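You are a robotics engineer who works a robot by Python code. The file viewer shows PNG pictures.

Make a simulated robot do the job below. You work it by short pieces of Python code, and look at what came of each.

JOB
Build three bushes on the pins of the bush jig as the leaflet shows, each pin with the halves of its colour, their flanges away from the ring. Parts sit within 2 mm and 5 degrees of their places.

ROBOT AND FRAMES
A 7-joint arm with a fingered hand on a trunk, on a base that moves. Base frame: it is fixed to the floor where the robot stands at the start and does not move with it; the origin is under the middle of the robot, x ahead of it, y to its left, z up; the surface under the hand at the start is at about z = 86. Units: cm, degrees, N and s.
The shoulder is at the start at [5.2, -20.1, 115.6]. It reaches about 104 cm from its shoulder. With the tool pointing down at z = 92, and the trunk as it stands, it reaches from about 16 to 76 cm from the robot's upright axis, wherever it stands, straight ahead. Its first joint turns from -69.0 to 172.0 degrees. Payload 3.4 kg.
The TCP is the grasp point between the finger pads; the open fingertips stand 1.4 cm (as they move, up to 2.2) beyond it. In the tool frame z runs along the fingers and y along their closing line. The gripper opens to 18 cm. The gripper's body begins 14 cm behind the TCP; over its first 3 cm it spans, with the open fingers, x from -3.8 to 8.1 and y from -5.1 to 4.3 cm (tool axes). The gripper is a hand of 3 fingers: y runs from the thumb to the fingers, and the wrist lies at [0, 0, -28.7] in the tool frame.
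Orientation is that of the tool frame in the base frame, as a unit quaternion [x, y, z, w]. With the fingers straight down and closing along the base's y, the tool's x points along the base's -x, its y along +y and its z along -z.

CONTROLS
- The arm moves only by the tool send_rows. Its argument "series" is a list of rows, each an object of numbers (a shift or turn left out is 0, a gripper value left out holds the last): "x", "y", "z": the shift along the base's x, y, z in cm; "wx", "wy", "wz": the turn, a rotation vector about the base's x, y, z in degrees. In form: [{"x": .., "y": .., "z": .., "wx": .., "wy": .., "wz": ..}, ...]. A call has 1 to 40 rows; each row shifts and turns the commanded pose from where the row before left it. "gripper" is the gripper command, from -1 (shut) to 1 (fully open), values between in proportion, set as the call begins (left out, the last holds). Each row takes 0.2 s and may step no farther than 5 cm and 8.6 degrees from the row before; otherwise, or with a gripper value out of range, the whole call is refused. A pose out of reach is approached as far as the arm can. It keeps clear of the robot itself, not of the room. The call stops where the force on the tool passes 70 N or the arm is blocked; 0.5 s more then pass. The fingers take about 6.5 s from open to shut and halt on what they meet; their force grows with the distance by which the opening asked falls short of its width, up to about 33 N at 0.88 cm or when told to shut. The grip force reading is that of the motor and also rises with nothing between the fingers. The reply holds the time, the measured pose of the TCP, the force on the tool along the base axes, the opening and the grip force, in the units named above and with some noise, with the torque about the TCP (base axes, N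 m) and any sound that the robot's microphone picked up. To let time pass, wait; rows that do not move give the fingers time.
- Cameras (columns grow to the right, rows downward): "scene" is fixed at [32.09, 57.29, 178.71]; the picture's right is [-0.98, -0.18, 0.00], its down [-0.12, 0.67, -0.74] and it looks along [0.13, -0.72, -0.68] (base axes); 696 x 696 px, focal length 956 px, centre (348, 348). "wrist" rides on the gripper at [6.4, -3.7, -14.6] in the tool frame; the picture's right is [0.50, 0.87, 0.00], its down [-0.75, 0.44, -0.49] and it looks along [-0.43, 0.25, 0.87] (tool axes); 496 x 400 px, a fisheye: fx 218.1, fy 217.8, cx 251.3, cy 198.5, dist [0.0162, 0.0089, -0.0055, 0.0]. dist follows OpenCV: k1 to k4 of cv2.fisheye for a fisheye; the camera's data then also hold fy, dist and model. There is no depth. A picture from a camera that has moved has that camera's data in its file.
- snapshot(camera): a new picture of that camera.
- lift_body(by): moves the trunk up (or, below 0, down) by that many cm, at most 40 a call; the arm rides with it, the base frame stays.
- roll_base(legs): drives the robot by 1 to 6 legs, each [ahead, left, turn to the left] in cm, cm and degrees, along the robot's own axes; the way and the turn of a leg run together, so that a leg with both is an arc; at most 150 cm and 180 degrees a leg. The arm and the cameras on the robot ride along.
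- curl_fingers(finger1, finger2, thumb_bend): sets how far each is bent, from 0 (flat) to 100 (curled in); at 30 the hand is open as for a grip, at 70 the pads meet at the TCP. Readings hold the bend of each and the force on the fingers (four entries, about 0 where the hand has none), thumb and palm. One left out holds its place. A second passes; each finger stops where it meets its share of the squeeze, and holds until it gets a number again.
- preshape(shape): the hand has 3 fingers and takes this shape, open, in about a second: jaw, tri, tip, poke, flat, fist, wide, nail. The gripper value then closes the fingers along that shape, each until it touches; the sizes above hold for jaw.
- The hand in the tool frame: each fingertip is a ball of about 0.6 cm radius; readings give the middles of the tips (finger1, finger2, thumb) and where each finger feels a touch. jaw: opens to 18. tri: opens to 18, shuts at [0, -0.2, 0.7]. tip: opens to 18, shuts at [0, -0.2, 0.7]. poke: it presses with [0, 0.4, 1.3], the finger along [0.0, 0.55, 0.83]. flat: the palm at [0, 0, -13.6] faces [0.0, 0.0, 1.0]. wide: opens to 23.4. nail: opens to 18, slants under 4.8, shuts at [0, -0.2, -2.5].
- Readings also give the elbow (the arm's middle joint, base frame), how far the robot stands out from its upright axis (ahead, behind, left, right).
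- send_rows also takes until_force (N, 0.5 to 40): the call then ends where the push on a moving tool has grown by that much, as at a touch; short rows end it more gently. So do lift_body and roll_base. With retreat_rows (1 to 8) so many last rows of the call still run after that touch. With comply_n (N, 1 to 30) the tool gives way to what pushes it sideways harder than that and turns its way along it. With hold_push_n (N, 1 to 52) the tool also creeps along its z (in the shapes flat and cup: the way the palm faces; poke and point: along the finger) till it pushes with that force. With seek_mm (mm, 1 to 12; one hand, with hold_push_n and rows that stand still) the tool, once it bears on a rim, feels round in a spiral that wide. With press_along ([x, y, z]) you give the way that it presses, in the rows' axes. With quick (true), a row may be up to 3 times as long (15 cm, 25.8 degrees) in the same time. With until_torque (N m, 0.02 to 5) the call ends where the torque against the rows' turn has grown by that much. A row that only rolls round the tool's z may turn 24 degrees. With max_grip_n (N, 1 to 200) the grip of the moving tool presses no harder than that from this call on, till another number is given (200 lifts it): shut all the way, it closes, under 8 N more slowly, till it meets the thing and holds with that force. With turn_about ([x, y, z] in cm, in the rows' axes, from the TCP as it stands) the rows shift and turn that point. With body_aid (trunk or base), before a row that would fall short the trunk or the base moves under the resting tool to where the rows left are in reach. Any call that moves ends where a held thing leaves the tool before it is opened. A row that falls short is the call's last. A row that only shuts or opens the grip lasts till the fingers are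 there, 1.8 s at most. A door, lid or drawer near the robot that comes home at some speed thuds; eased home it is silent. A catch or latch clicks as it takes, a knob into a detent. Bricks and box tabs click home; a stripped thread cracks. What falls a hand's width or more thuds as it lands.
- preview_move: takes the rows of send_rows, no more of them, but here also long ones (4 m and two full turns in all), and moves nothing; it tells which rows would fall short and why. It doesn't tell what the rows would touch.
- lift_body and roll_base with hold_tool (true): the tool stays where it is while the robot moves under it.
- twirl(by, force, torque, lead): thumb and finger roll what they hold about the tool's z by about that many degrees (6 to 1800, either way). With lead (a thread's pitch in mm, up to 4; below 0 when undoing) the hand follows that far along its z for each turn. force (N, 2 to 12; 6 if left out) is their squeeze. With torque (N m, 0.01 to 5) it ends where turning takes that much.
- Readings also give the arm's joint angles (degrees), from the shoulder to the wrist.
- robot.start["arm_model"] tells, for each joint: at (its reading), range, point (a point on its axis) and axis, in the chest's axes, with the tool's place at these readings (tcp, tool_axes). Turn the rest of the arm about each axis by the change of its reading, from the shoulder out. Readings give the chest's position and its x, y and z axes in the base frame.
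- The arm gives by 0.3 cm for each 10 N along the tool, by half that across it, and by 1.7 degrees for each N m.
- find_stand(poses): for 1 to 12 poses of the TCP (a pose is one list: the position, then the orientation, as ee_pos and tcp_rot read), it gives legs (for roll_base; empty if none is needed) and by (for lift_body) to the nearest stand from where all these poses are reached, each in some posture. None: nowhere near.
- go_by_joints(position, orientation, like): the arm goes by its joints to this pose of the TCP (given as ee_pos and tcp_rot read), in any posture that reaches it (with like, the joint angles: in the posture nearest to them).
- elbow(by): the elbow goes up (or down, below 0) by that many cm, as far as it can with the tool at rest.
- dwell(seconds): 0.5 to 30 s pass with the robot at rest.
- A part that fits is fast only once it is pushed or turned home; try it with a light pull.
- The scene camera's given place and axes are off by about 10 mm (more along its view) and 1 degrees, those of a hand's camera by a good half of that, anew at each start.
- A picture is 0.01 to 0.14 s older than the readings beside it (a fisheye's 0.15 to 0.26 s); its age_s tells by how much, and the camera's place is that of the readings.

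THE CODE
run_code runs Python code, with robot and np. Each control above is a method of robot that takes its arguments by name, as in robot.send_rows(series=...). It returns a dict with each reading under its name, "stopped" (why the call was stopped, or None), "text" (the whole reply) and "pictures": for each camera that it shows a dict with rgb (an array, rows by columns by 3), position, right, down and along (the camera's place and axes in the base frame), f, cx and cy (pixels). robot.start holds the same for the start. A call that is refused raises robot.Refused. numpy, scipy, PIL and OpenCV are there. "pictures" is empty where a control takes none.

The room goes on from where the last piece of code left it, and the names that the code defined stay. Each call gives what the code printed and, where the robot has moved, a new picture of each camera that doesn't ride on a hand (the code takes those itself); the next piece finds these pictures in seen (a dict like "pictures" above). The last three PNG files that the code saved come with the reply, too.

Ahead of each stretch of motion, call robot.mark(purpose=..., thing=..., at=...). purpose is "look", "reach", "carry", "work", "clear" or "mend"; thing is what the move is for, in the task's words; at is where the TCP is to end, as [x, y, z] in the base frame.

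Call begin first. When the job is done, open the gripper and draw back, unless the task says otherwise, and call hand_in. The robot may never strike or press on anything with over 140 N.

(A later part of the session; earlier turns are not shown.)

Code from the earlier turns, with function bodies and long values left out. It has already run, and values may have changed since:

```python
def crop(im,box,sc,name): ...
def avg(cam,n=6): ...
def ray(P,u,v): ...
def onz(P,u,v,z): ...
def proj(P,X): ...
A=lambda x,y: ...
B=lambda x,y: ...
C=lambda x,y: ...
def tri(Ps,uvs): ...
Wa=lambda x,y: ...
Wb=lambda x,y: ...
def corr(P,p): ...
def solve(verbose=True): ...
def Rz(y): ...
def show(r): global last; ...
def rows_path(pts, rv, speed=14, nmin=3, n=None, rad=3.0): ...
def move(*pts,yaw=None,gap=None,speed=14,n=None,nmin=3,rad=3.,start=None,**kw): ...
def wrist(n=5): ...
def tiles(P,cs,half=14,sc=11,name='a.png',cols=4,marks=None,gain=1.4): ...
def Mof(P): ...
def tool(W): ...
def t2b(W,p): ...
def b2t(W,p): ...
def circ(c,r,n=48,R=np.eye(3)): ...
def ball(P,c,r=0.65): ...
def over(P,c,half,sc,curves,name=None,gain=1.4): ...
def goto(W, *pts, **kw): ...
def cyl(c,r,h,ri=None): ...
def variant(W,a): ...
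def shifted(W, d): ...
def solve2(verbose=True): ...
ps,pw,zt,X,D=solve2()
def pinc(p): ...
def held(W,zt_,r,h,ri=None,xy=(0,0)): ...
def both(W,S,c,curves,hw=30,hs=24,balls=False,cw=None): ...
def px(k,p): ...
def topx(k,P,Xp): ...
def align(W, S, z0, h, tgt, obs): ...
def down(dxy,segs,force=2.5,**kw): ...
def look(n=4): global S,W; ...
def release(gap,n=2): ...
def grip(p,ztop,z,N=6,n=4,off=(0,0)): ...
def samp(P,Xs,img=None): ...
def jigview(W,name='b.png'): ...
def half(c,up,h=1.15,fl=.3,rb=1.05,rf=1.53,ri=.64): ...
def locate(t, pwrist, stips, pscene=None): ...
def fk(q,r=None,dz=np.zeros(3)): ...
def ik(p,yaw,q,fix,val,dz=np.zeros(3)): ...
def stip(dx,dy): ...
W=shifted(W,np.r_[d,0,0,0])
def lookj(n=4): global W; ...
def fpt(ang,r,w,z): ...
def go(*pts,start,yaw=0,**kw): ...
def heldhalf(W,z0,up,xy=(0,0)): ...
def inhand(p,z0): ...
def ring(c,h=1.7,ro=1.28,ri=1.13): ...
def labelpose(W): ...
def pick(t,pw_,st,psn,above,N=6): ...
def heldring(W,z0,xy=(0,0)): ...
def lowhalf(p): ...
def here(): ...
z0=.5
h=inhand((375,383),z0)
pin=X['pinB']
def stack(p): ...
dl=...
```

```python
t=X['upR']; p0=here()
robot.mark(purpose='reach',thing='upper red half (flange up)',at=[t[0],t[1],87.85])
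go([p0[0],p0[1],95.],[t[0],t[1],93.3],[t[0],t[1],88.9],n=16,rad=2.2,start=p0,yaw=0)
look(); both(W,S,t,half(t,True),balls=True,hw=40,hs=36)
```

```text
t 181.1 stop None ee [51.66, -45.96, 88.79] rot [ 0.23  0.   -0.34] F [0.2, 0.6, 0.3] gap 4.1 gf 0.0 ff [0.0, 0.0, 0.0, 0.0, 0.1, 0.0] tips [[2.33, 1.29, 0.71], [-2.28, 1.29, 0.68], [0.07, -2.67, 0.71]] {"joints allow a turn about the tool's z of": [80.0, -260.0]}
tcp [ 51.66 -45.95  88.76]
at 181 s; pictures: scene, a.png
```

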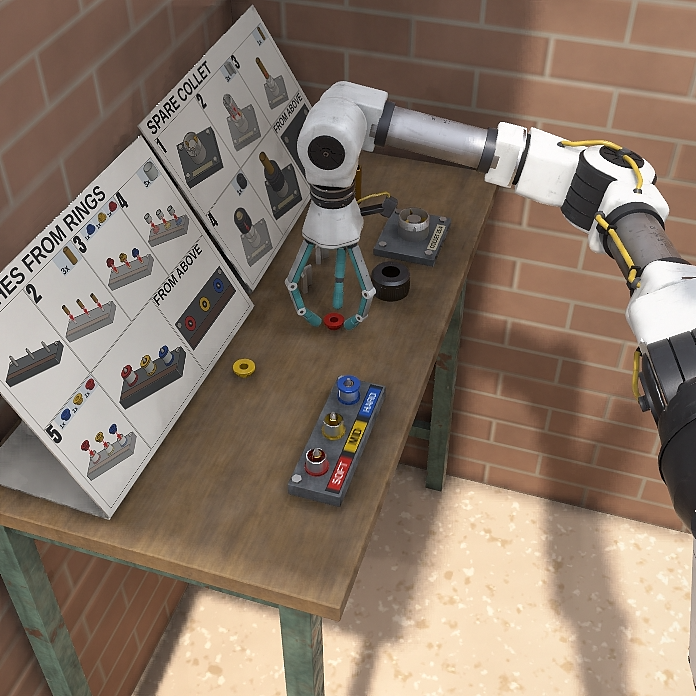

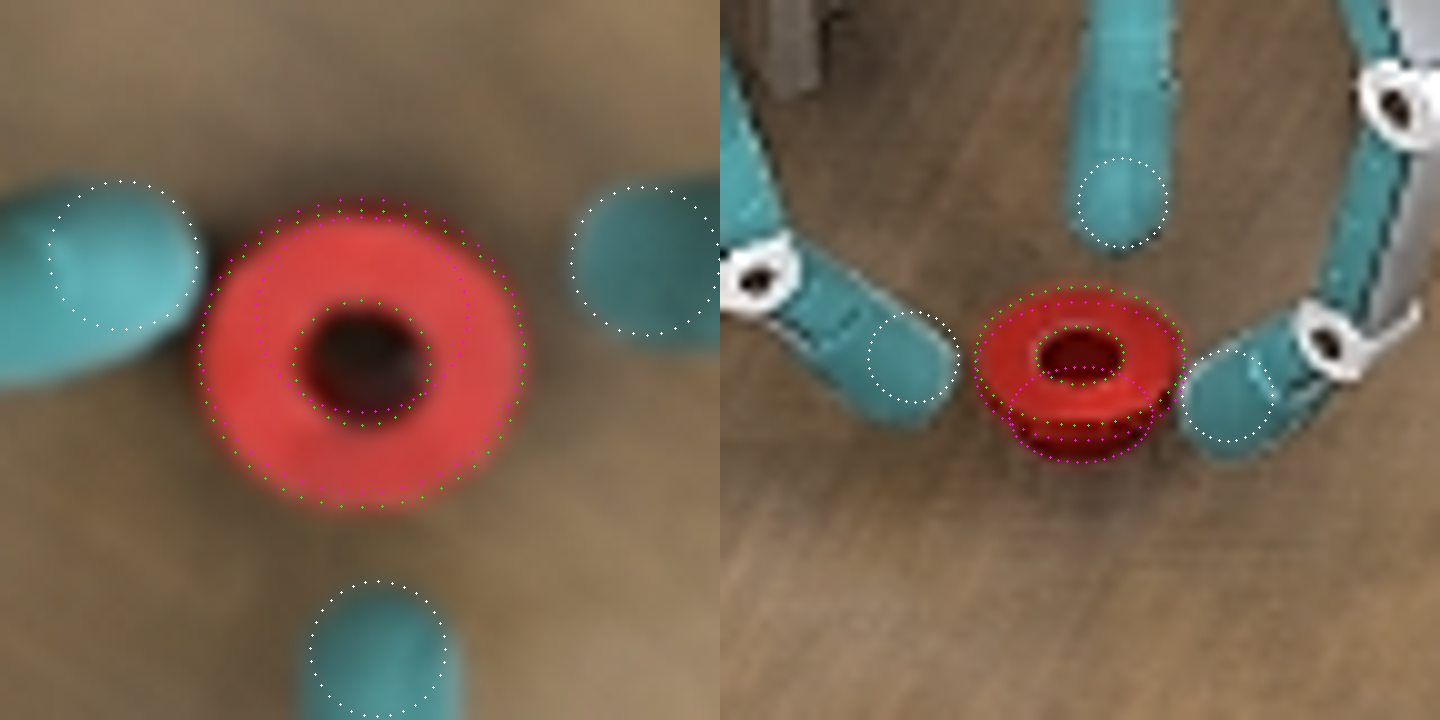

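```python
z0=.68; pick(t,(364,367),(-5,8),(1079,355),z0)
look(); both(W,S,t,half(t,True),balls=True,hw=40,hs=36)
```

```text
x [ 0.04  0.01 -0.09  0.01  0.01  0.01] res [ 0.3  0.1 -1.   0.2  0.2  0.3 -0.1 -0.2  0.4 -0.7  0.   0.2] tcp [ 51.7  -45.94  88.68] part-tcp [ 0.09 -0.15 -1.46]
t 182.2 stop None ee [51.77, -46.26, 88.01] rot [ 0.23  0.   -0.34] F [0.3, 0.4, 0.3] gap 4.1 gf 0.0 ff [0.0, 0.0, 0.0, 0.0, 0.0, 0.0] tips [[2.33, 1.29, 0.71], [-2.28, 1.29, 0.68], [0.07, -2.67, 0.71]] {"joints allow a turn about the tool's z of": [80.0, -260.0]}
t 183.4 stop None ee [51.76, -46.26, 88.0] rot [ 0.23  0.   -0.34] F [0.3, 0.1, -0.6] gap 2.63 gf 5.8 ff [6.0, 6.1, 0.0, 0.0, 6.1, 0.0] tips [[1.75, 1.05, 0.61], [-1.6, 0.94, 0.7], [0.09, -1.76, 0.54]] {'mean force': [0.18, -0.13, 0.08], 'touch': [[1.35, 0.8, 0.65], [-1.18, 0.7, 0.77], [0.07, -1.43, 0.72]], "joints allow a turn about the tool's z of": [80.0, -260.0]}
tcp [ 51.75 -46.03  87.94]
at 183 s; pictures: scene, a.png
```

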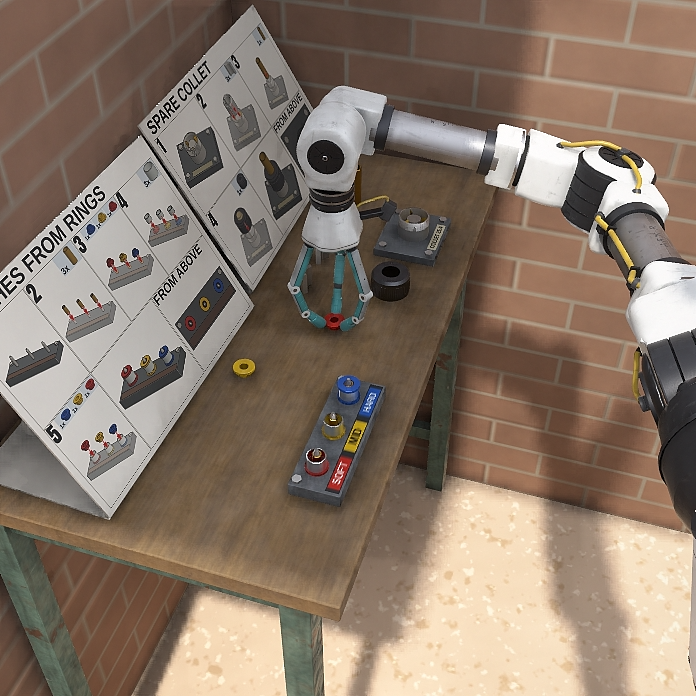

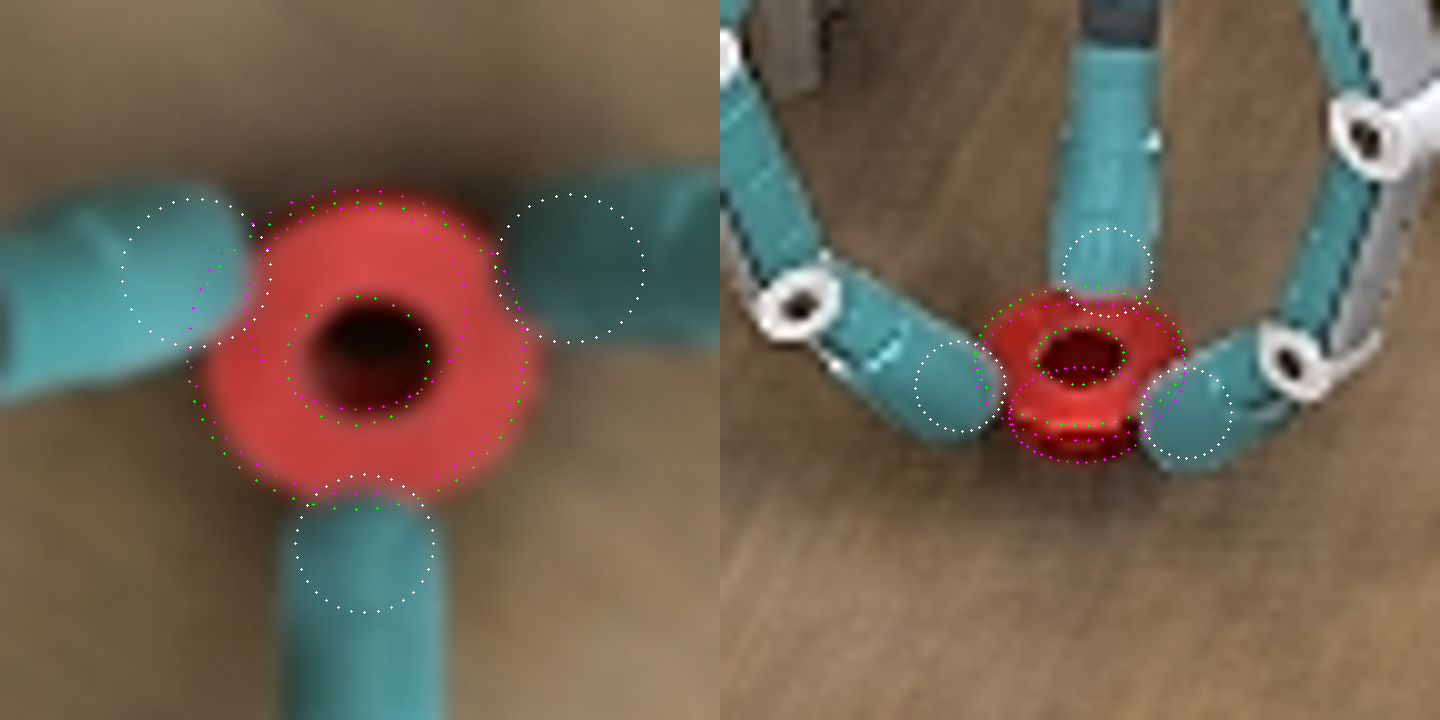

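```python
z0=.72; h=inhand((374,360),z0); print(h); off=Rz(0).apply(h)
p0=here(); pin=X['pinR']
robot.mark(purpose='carry',thing='upper red half into the ring on the red pin',at=[pin[0],pin[1],91.2])
go([p0[0],p0[1],97],[pin[0]-off[0],pin[1]-off[1],94.2],n=18,rad=4,start=p0,yaw=0)
T=lookj(); both(W,S,pin+[0,0,0],heldhalf(W,z0,True,h)+stack(pin),hw=36,hs=30); print(pin-t2b(W,h)); print(topx('w',W,pin-[0,0,3.1]),topx('s',S,pin-[0,0,3.1]))
```

```text
[0.0764391  0.04770455 0.72      ]
t 187.4 stop None ee [48.97, -17.84, 94.06] rot [ 0.   -0.23  0.23] F [-0.5, 0.3, -0.3] gap 2.46 gf 5.8 ff [5.4, 5.7, 0.0, 0.0, 5.2, 0.0] tips [[1.75, 1.05, 0.61], [-1.6, 0.94, 0.7], [0.04, -1.92, 0.68]] {'touch': [[1.23, 0.82, 0.73], [-1.22, 0.69, 0.72], [0.0, -1.47, 0.7]], "joints allow a turn about the tool's z of": [40.0, -300.0]}
tcp [ 49.01 -17.92  94.13]
labels: d [-0.06 -0.35  0.05  0.02  0.1 ] n 6165
true tcp [ 48.95 -18.27  94.18] pin - tcp [-0.2   0.59 -2.88]
[-0.12815183  0.54733574 -2.15640348]
[352. 240.] [1090.  553.]
at 187 s; pictures: scene, a.png
```

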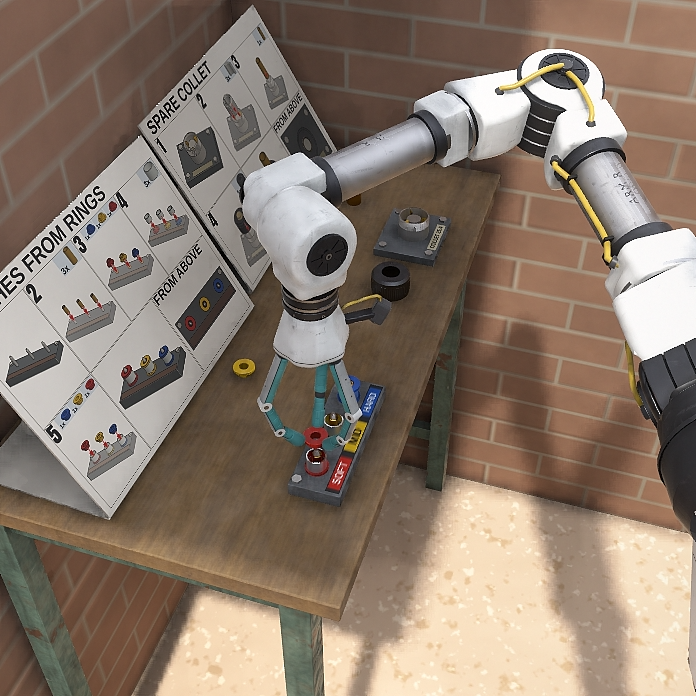

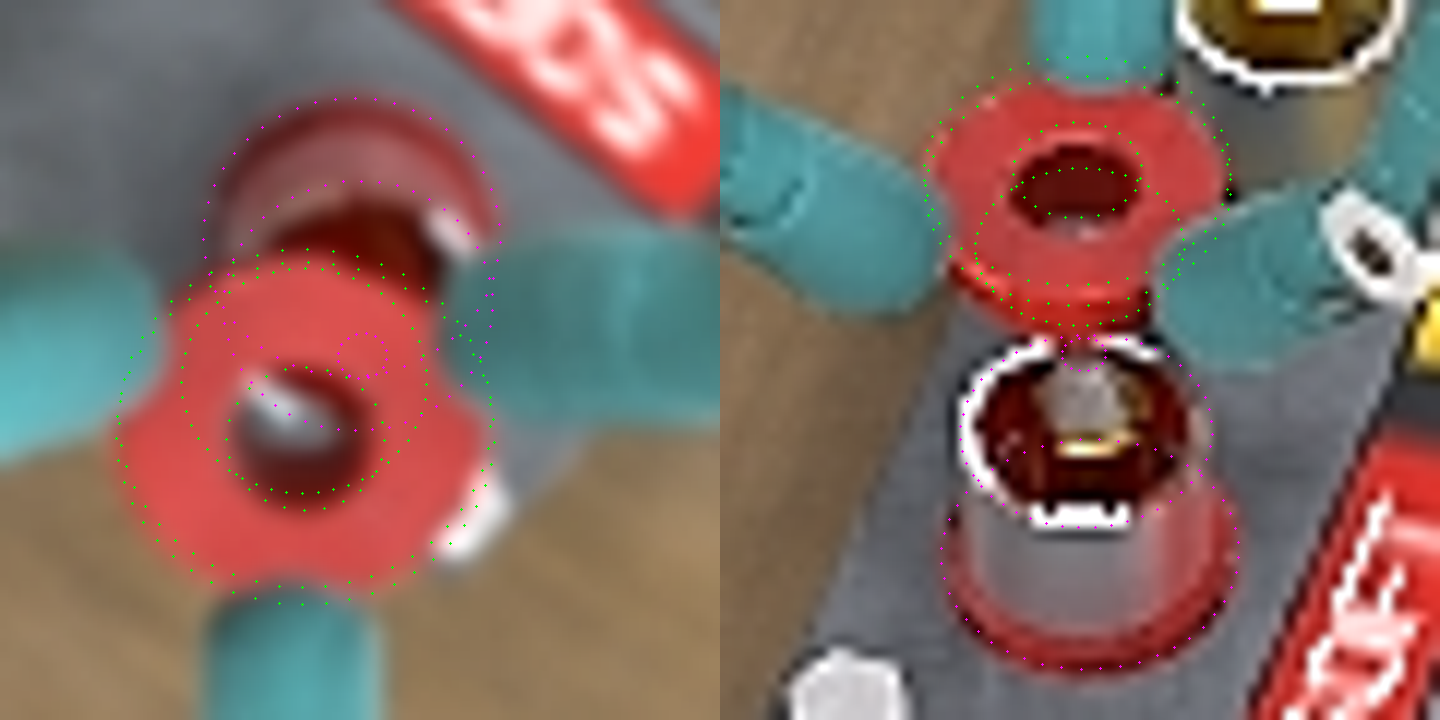

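```python
z0=.82
dl=align(W,S,z0,1.17,pin,[('w','held',0,(300,438),.3),('w','tgt',3.1,(353,238),.4),('s','held',0,(1075,188),.25),('s','tgt',3.1,(1091,557),.25)])
h=inhand((300,438),z0); print(h)
move([dl[0],dl[1]-.1,-.7],[dl[0],dl[1]-.1,dl[2]-.45],start=np.zeros(3),n=5,rad=.4)
T=lookj(); both(W,S,pin,heldhalf(W,z0,True,h)+stack(pin),hw=30,hs=24); print(pin-t2b(W,h)); print(topx('w',W,pin),topx('s',S,pin),topx('w',W,pin-[0,0,3.1]),topx('s',S,pin-[0,0,3.1]))
```

```text
x [-0.01  0.05 -0.07  0.03  0.04  0.04  0.   -0.   -0.02  0.03 -0.02] res [ 0.3 -0.3 -0.5  0.6 -0.5 -0.4  0.4 -0.1] 
to go (bottom) [-0.19  0.53 -0.79] (top) [-0.19  0.53 -1.96]
[0.02983594 0.02408038 0.82      ]
t 188.6 stop None ee [48.67, -17.33, 93.02] rot [ 0.11 -0.23  0.23] F [0.3, -0.5, -0.7] gap 2.46 gf 6.1 ff [5.4, 5.6, 0.1, 0.0, 5.3, 0.0] tips [[1.77, 0.94, 0.71], [-1.5, 0.89, 0.8], [0.04, -1.92, 0.68]] {'touch': [[1.33, 0.74, 0.71], [-1.12, 0.74, 0.76], [0.08, -1.56, 0.73]], "joints allow a turn about the tool's z of": [40.0, -300.0]}
tcp [ 48.82 -17.4   92.9 ]
labels: d [-0.23 -0.17  0.21  0.06  0.16] n 6051
true tcp [ 48.58 -17.57  93.11] pin - tcp [ 0.16 -0.11 -1.81]
[ 0.18971342 -0.1333228  -0.99064486]
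[365. 359.] [1085.  353.] [366. 206.] [1093.  602.]
at 189 s; pictures: scene, a.png
```

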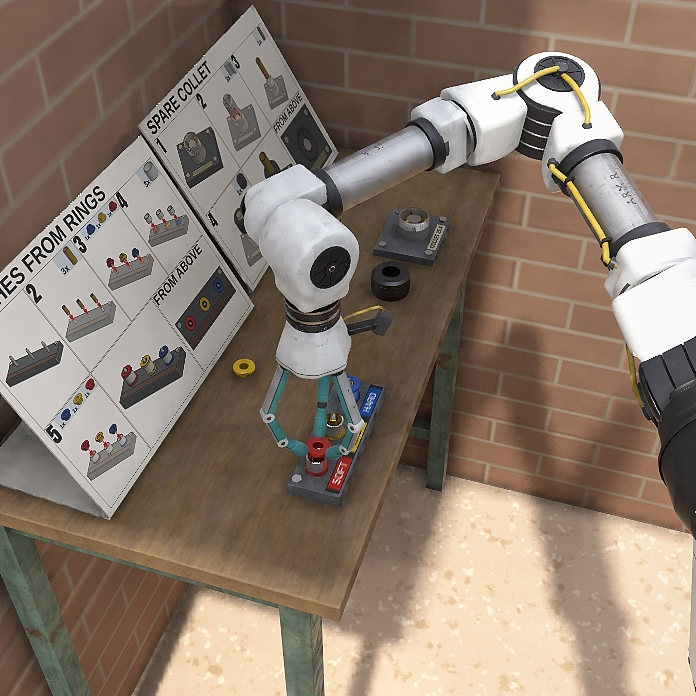

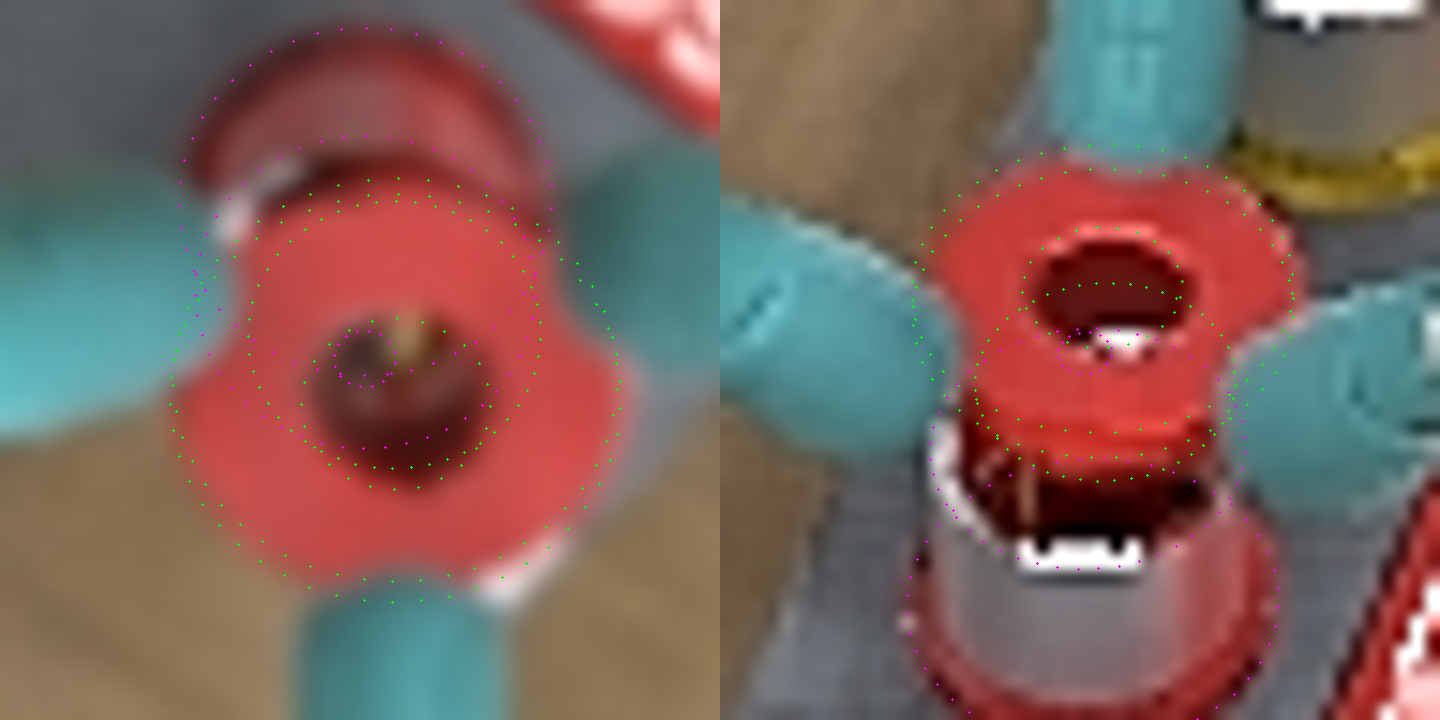

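```python
dl=align(W,S,z0,1.17,pin,[('w','held',0,(403,397),.3),('w','tgt',3.1,(365,206),.4),('s','held',0,(1112,295),.25),('s','tgt',3.1,(1094,605),.25)])
assert np.abs(dl[:2]).max()<.3
L=-(dl[2]-1.17)+.84-.05; print(L)
down(dl*.85,[(.3,.1),(L-.3,.1)],force=2.2)
T=lookj(); both(W,S,pin-[0,0,1.2],[np.concatenate(half(np.r_[pin[:2],90.46],True))]+stack(pin),hw=30,hs=24); print(pin-t2b(W,h))
```

```text
x [-0.01  0.02 -0.01  0.1   0.04  0.02  0.   -0.   -0.01  0.02 -0.01] res [-0.   0.1 -0.   0.  -0.  -0.1 -0.  -0.2] 
to go (bottom) [ 0.26 -0.15  0.2 ] (top) [ 0.26 -0.15 -0.97]
1.7584197254727971
t 192.5 stop None ee [48.82, -17.41, 91.28] rot [ 0.11 -0.23  0.23] F [-0.6, 0.0, 2.2] gap 2.56 gf 5.8 ff [6.1, 5.6, 0.0, 0.0, 6.3, 0.1] tips [[1.69, 1.06, 0.73], [-1.59, 0.87, 0.69], [0.02, -1.74, 0.68]] {'touch': [[1.37, 0.76, 0.73], [-1.22, 0.74, 0.65], [-0.01, -1.42, 0.75]], "joints allow a turn about the tool's z of": [40.0, -300.0]}
sank 1.74 of 1.76
tcp [ 49.01 -17.46  91.13]
labels: d [-0.2  -0.14  0.12 -0.    0.23] n 5831
true tcp [ 48.81 -17.6   91.25] pin - tcp [-0.07 -0.08  0.05]
[-0.03997903 -0.1034946   0.86911565]
at 193 s; pictures: scene, a.png
```

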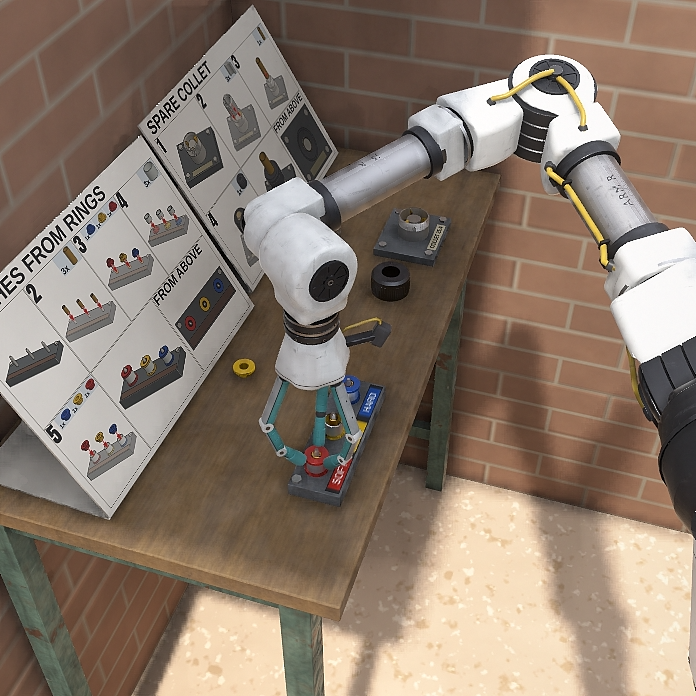

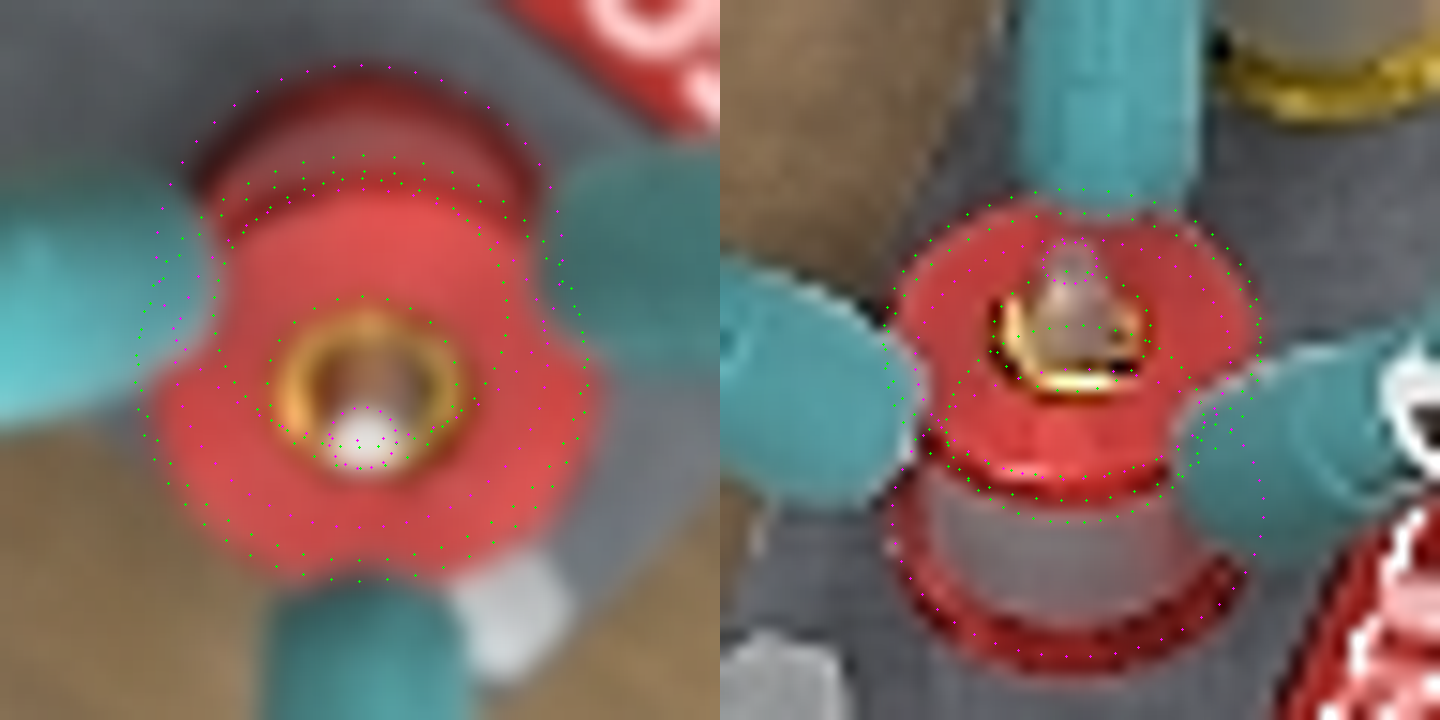

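```python
t=X['upY']
robot.mark(purpose='clear',thing='red bush',at=[pin[0],pin[1],94.5])
release(4.1); p0=here()
robot.mark(purpose='reach',thing='upper yellow half (flange up)',at=[t[0],t[1],87.85])
go([p0[0],p0[1],95.2],[t[0],t[1],93.3],[t[0],t[1],88.9],n=16,rad=2.2,start=p0,yaw=0)
look(); both(W,S,t,half(t,True),balls=True,hw=40,hs=36)
```

```text
t 193.9 stop None ee [48.89, -17.45, 91.05] rot [ 0.11 -0.23  0.23] F [0.2, 0.4, 0.4] gap 4.16 gf 0.0 ff [0.0, 0.1, 0.0, 0.0, 0.0, 0.1] tips [[2.25, 1.34, 0.65], [-2.38, 1.4, 0.71], [-0.01, -2.68, 0.71]] {'mean force': [-0.24, 0.02, 0.39], "joints allow a turn about the tool's z of": [40.0, -300.0]}
t 197.5 stop None ee [62.38, -34.16, 89.04] rot [0.   0.   0.23] F [0.2, -0.3, -0.6] gap 4.16 gf 0.1 ff [0.0, 0.0, 0.0, 0.0, 0.0, 0.0] tips [[2.25, 1.34, 0.65], [-2.38, 1.4, 0.71], [-0.01, -2.68, 0.71]] {"joints allow a turn about the tool's z of": [70.0, -270.0]}
tcp [ 62.56 -34.14  88.87]
at 197 s; pictures: scene, a.png
```

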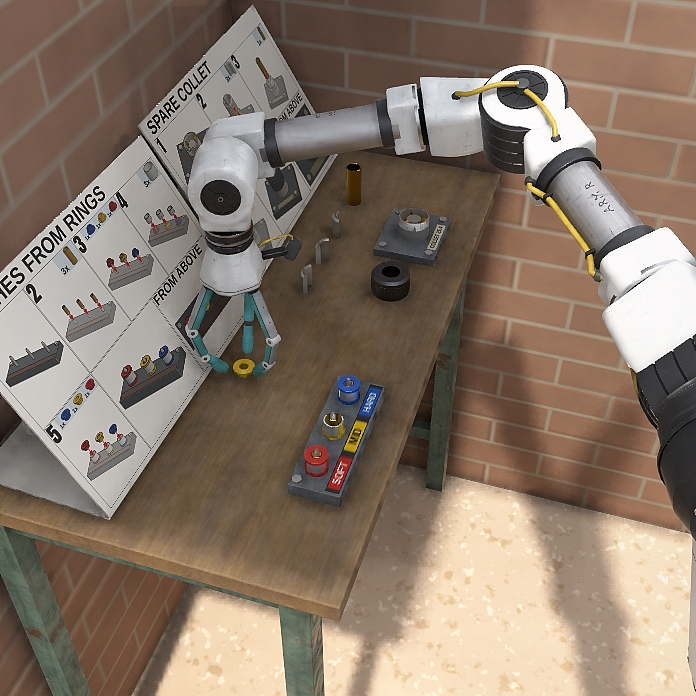

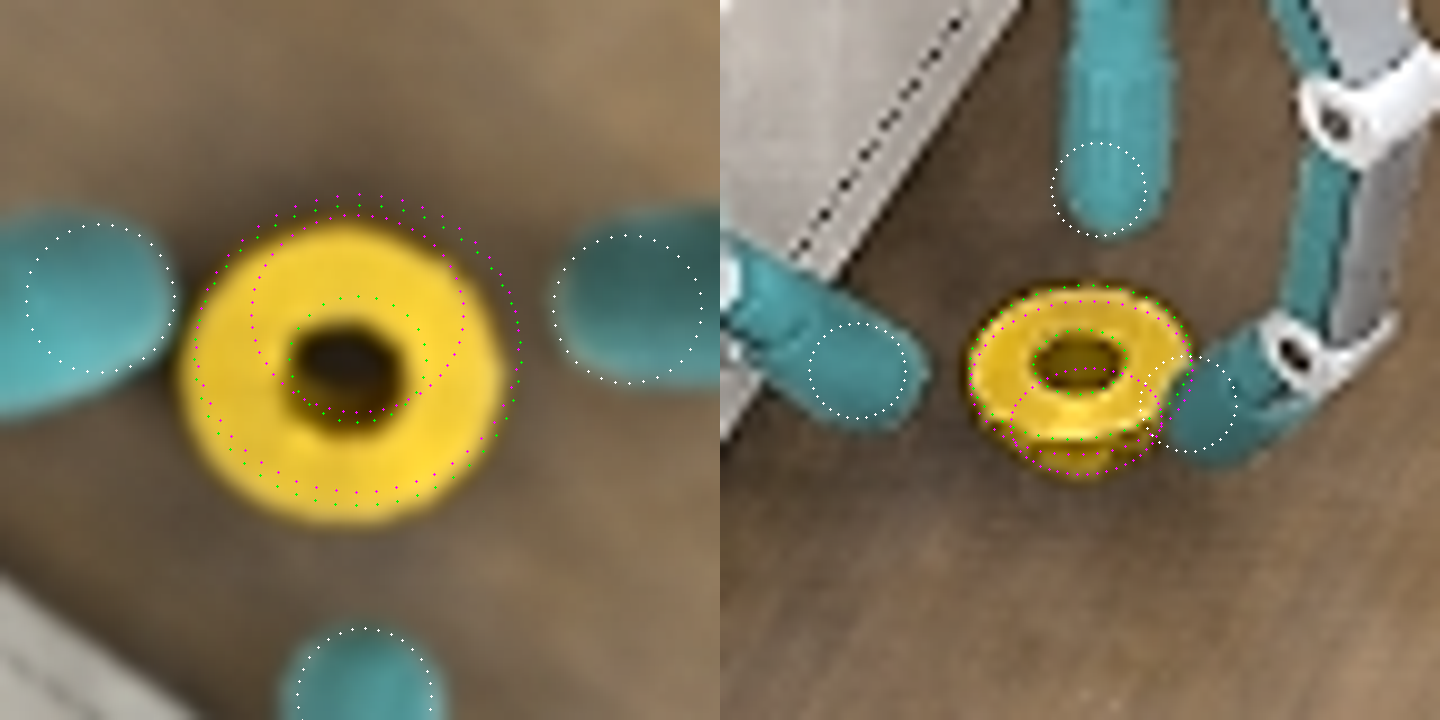

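```python
z0=.63; pick(t,(343,380),(20,2),(1079,362),z0)
look(); both(W,S,t,half(t,True),balls=True,hw=40,hs=36)
```

```text
x [-0.25  0.01  0.04  0.01  0.   -0.  ] res [-1.2  0.2 -0.3  0.2  0.  -0.   0.   0.  -0.6 -0.3  0.1 -0. ] tcp [ 62.32 -34.12  88.91] part-tcp [-0.01 -0.24 -1.7 ]
t 198.6 stop None ee [62.3, -34.38, 87.83] rot [0.   0.11 0.23] F [-0.3, -0.1, 0.1] gap 4.16 gf 0.2 ff [0.0, 0.0, 0.0, 0.1, 0.0, 0.0] tips [[2.25, 1.34, 0.65], [-2.38, 1.4, 0.71], [-0.01, -2.68, 0.71]] {"joints allow a turn about the tool's z of": [70.0, -270.0]}
t 200.0 stop None ee [62.31, -34.38, 87.86] rot [0.   0.   0.23] F [-0.1, 0.0, 1.3] gap 2.74 gf 6.5 ff [5.2, 5.2, 0.1, 0.0, 5.2, 0.0] tips [[1.67, 1.02, 0.69], [-1.6, 0.91, 0.72], [-0.01, -1.95, 0.59]] {'mean force': [0.06, 0.25, 0.14], 'touch': [[1.3, 0.77, 0.73], [-1.21, 0.77, 0.7], [0.0, -1.35, 0.54]], "joints allow a turn about the tool's z of": [70.0, -270.0]}
tcp [ 62.43 -34.48  87.95]
at 200 s; pictures: scene, a.png
```

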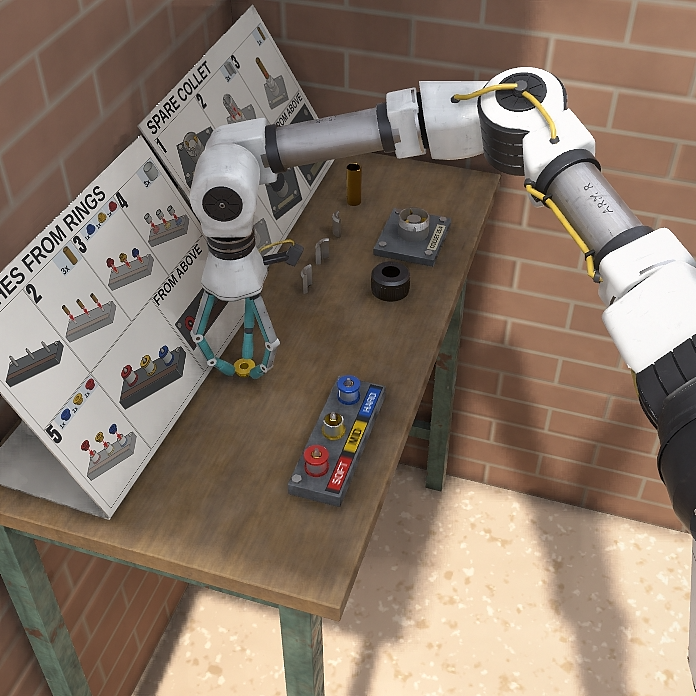

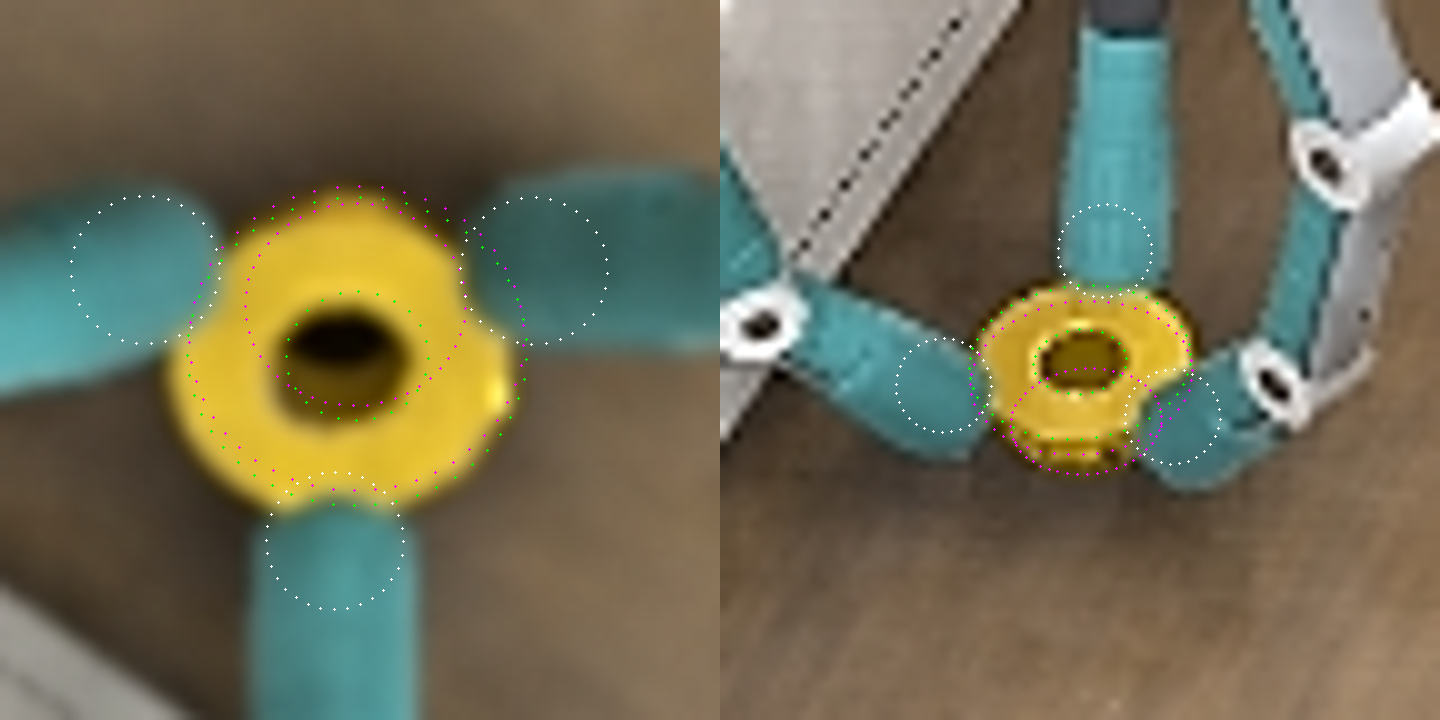

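```python
z0=.64; h=inhand((340,366),z0); print(h); off=Rz(0).apply(h)
p0=here(); pin=X['pinY']
robot.mark(purpose='carry',thing='upper yellow half into the ring on the yellow pin',at=[pin[0],pin[1],91.1])
go([p0[0],p0[1],95.6],[pin[0]-off[0],pin[1]-off[1],94.0],n=15,rad=3.5,start=p0,yaw=0)
T=lookj(); both(W,S,pin+[0,0,0],heldhalf(W,z0,True,h)+stack(pin),hw=36,hs=30); print(pin-t2b(W,h)); print(topx('w',W,pin-[0,0,3.1]),topx('s',S,pin-[0,0,3.1]))
```

```text
[0.02513216 0.00419735 0.64      ]
t 203.5 stop None ee [47.99, -23.99, 94.01] rot [ 0.    0.11 -0.46] F [-0.4, -0.4, 0.1] gap 2.68 gf 5.8 ff [5.0, 5.4, 0.1, 0.0, 4.8, 0.0] tips [[1.67, 1.02, 0.69], [-1.6, 0.91, 0.72], [0.05, -1.92, 0.68]] {'touch': [[1.33, 0.77, 0.67], [-1.15, 0.77, 0.68], [-0.02, -1.56, 0.71]], "joints allow a turn about the tool's z of": [40.0, -290.0]}
tcp [ 47.97 -24.08  93.8 ]
labels: d [ 0.05 -0.06  0.02  0.    0.13] n 3973
true tcp [ 48.02 -24.13  93.82] pin - tcp [-0.18  0.17 -2.52]
[-0.15019881  0.16894503 -1.87709373]
[355. 246.] [1082.  560.]
at 204 s; pictures: scene, a.png
```

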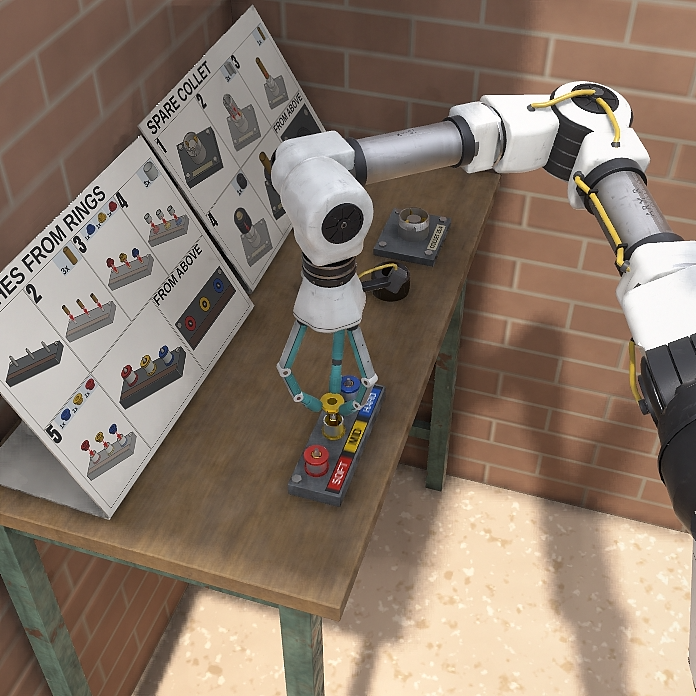

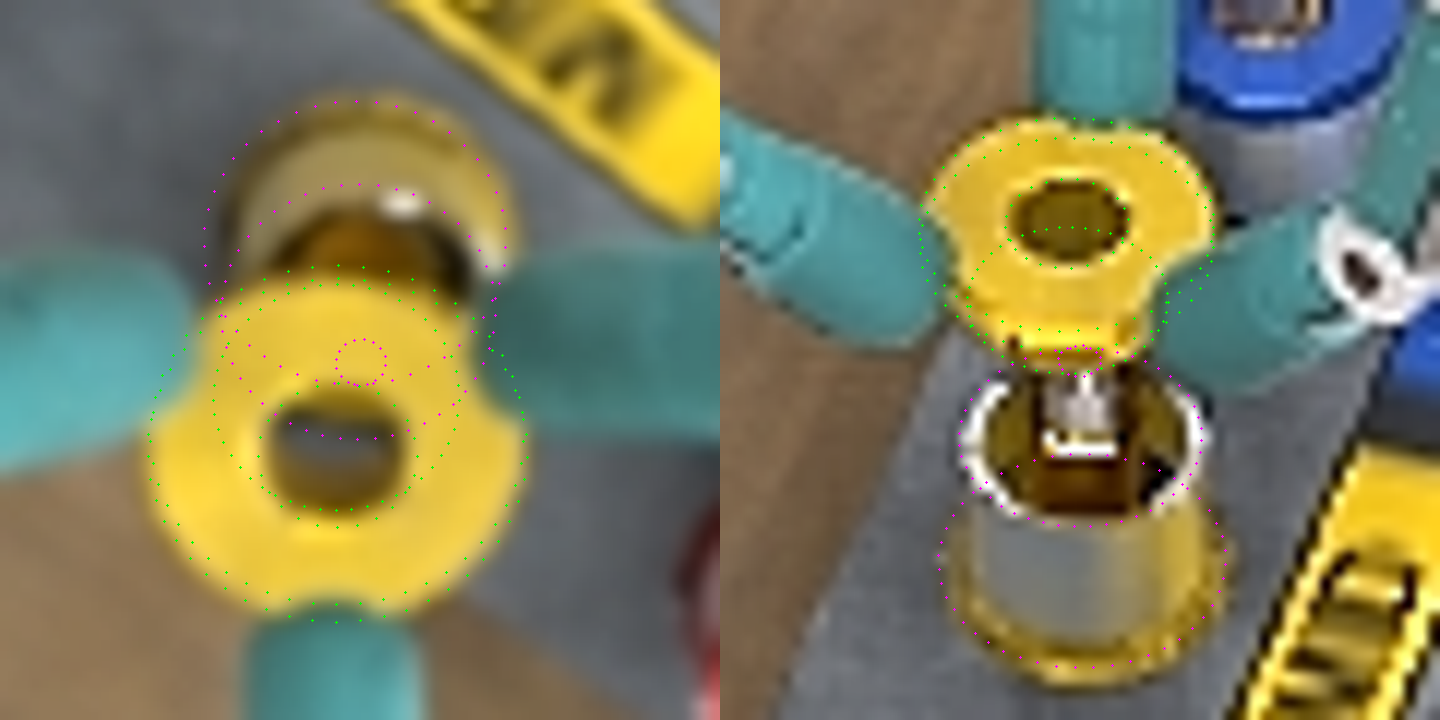

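```python
dl=align(W,S,z0,1.17,pin,[('w','held',0,(337,451),.3),('w','tgt',3.1,(362,243),.4),('s','held',0,(1068,220),.25),('s','tgt',3.1,(1086,566),.25)])
move([dl[0]*.85,dl[1]*.85,dl[2]-.5],start=np.zeros(3),n=4)
T=lookj(); both(W,S,pin,heldhalf(W,z0,True,h)+stack(pin),hw=30,hs=24); print(pin-t2b(W,h)); print(topx('w',W,pin),topx('s',S,pin),topx('w',W,pin-[0,0,3.1]),topx('s',S,pin-[0,0,3.1]))
```

```text
x [ 0.02 -0.02  0.01  0.06 -0.02  0.01  0.    0.   -0.03  0.03 -0.03] res [-0.1  0.2  0.1 -0.1  0.1  0.1 -0.4 -0.5] 
to go (bottom) [-0.17  0.25 -0.74] (top) [-0.18  0.25 -1.91]
t 204.8 stop None ee [47.67, -23.84, 92.92] rot [ 0.    0.   -0.34] F [-0.7, 0.4, -0.4] gap 2.69 gf 6.2 ff [4.9, 5.5, 0.0, 0.1, 4.9, 0.0] tips [[1.67, 1.02, 0.69], [-1.6, 0.91, 0.72], [0.05, -1.92, 0.68]] {'touch': [[1.3, 0.72, 0.67], [-1.14, 0.68, 0.78], [0.06, -1.49, 0.62]], "joints allow a turn about the tool's z of": [40.0, -290.0]}
tcp [ 47.73 -23.8   92.85]
labels: d [-0.04 -0.04 -0.01  0.    0.17] n 3791
true tcp [ 47.69 -23.84  92.84] pin - tcp [ 0.15 -0.12 -1.54]
[ 0.1789084  -0.12249105 -0.89805581]
[364. 362.] [1080.  361.] [364. 207.] [1083.  610.]
at 205 s; pictures: scene, a.png
```

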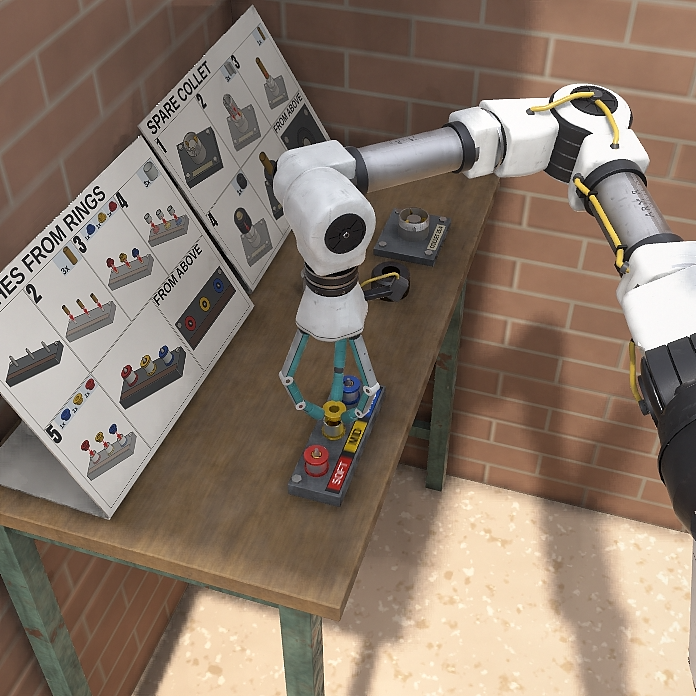

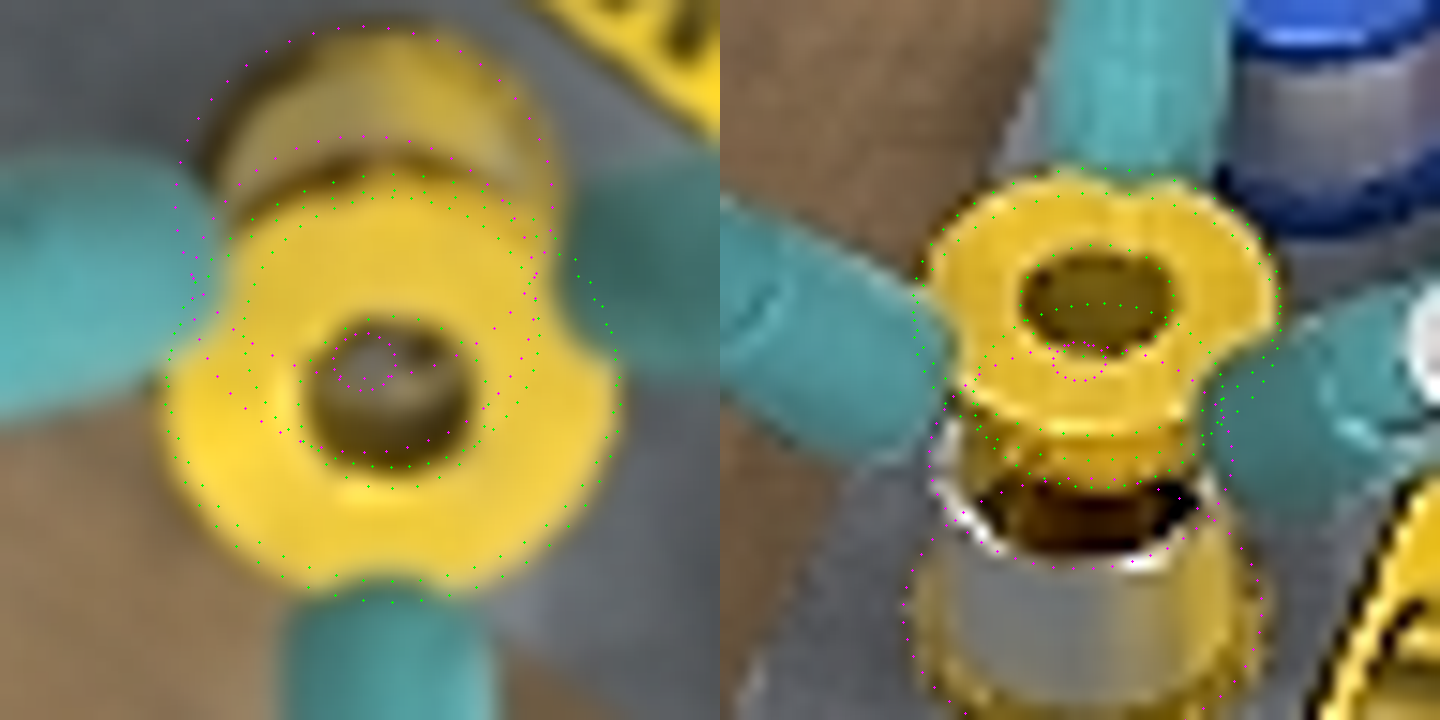

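```python
dl=align(W,S,z0,1.17,pin,[('w','held',0,(391,396),.3),('w','tgt',3.1,(374,203),.4),('s','held',0,(1100,303),.25),('s','tgt',3.1,(1087,616),.25)])
assert np.abs(dl[:2]).max()<.3
L=-(dl[2]-1.17)+.84-.1; print(L)
down(dl*.85,[(.3,.1),(L-.3,.1)],force=2.2)
T=lookj(); both(W,S,pin-[0,0,1.2],[np.concatenate(half(np.r_[pin[:2],90.46],True))]+stack(pin),hw=30,hs=24); print(pin-t2b(W,h))
```

```text
x [ 0.02 -0.02 -0.03  0.06 -0.03  0.03  0.   -0.   -0.04  0.03 -0.02] res [ 0.1 -0.  -0.3  0.2 -0.2 -0.2 -0.1 -0.2] 
to go (bottom) [ 0.15 -0.05  0.32] (top) [ 0.15 -0.04 -0.85]
1.593436176721784
t 208.6 stop None ee [47.68, -23.88, 91.15] rot [ 0.    0.   -0.34] F [-0.3, 0.4, 1.5] gap 2.71 gf 6.1 ff [5.5, 5.3, 0.1, 0.0, 5.2, 0.0] tips [[1.75, 0.88, 0.68], [-1.6, 0.91, 0.72], [0.05, -1.92, 0.68]] {'touch': [[1.31, 0.69, 0.69], [-1.24, 0.71, 0.73], [-0.04, -1.51, 0.71]], "joints allow a turn about the tool's z of": [40.0, -290.0]}
sank 1.77 of 1.59
tcp [ 47.86 -23.76  91.14]
labels: d [-0.03 -0.17 -0.01  0.    0.26] n 3576
true tcp [ 47.83 -23.93  91.13] pin - tcp [ 0.02 -0.03  0.17]
[ 0.04020907 -0.03726036  0.80713389]
at 209 s; pictures: scene, a.png
```

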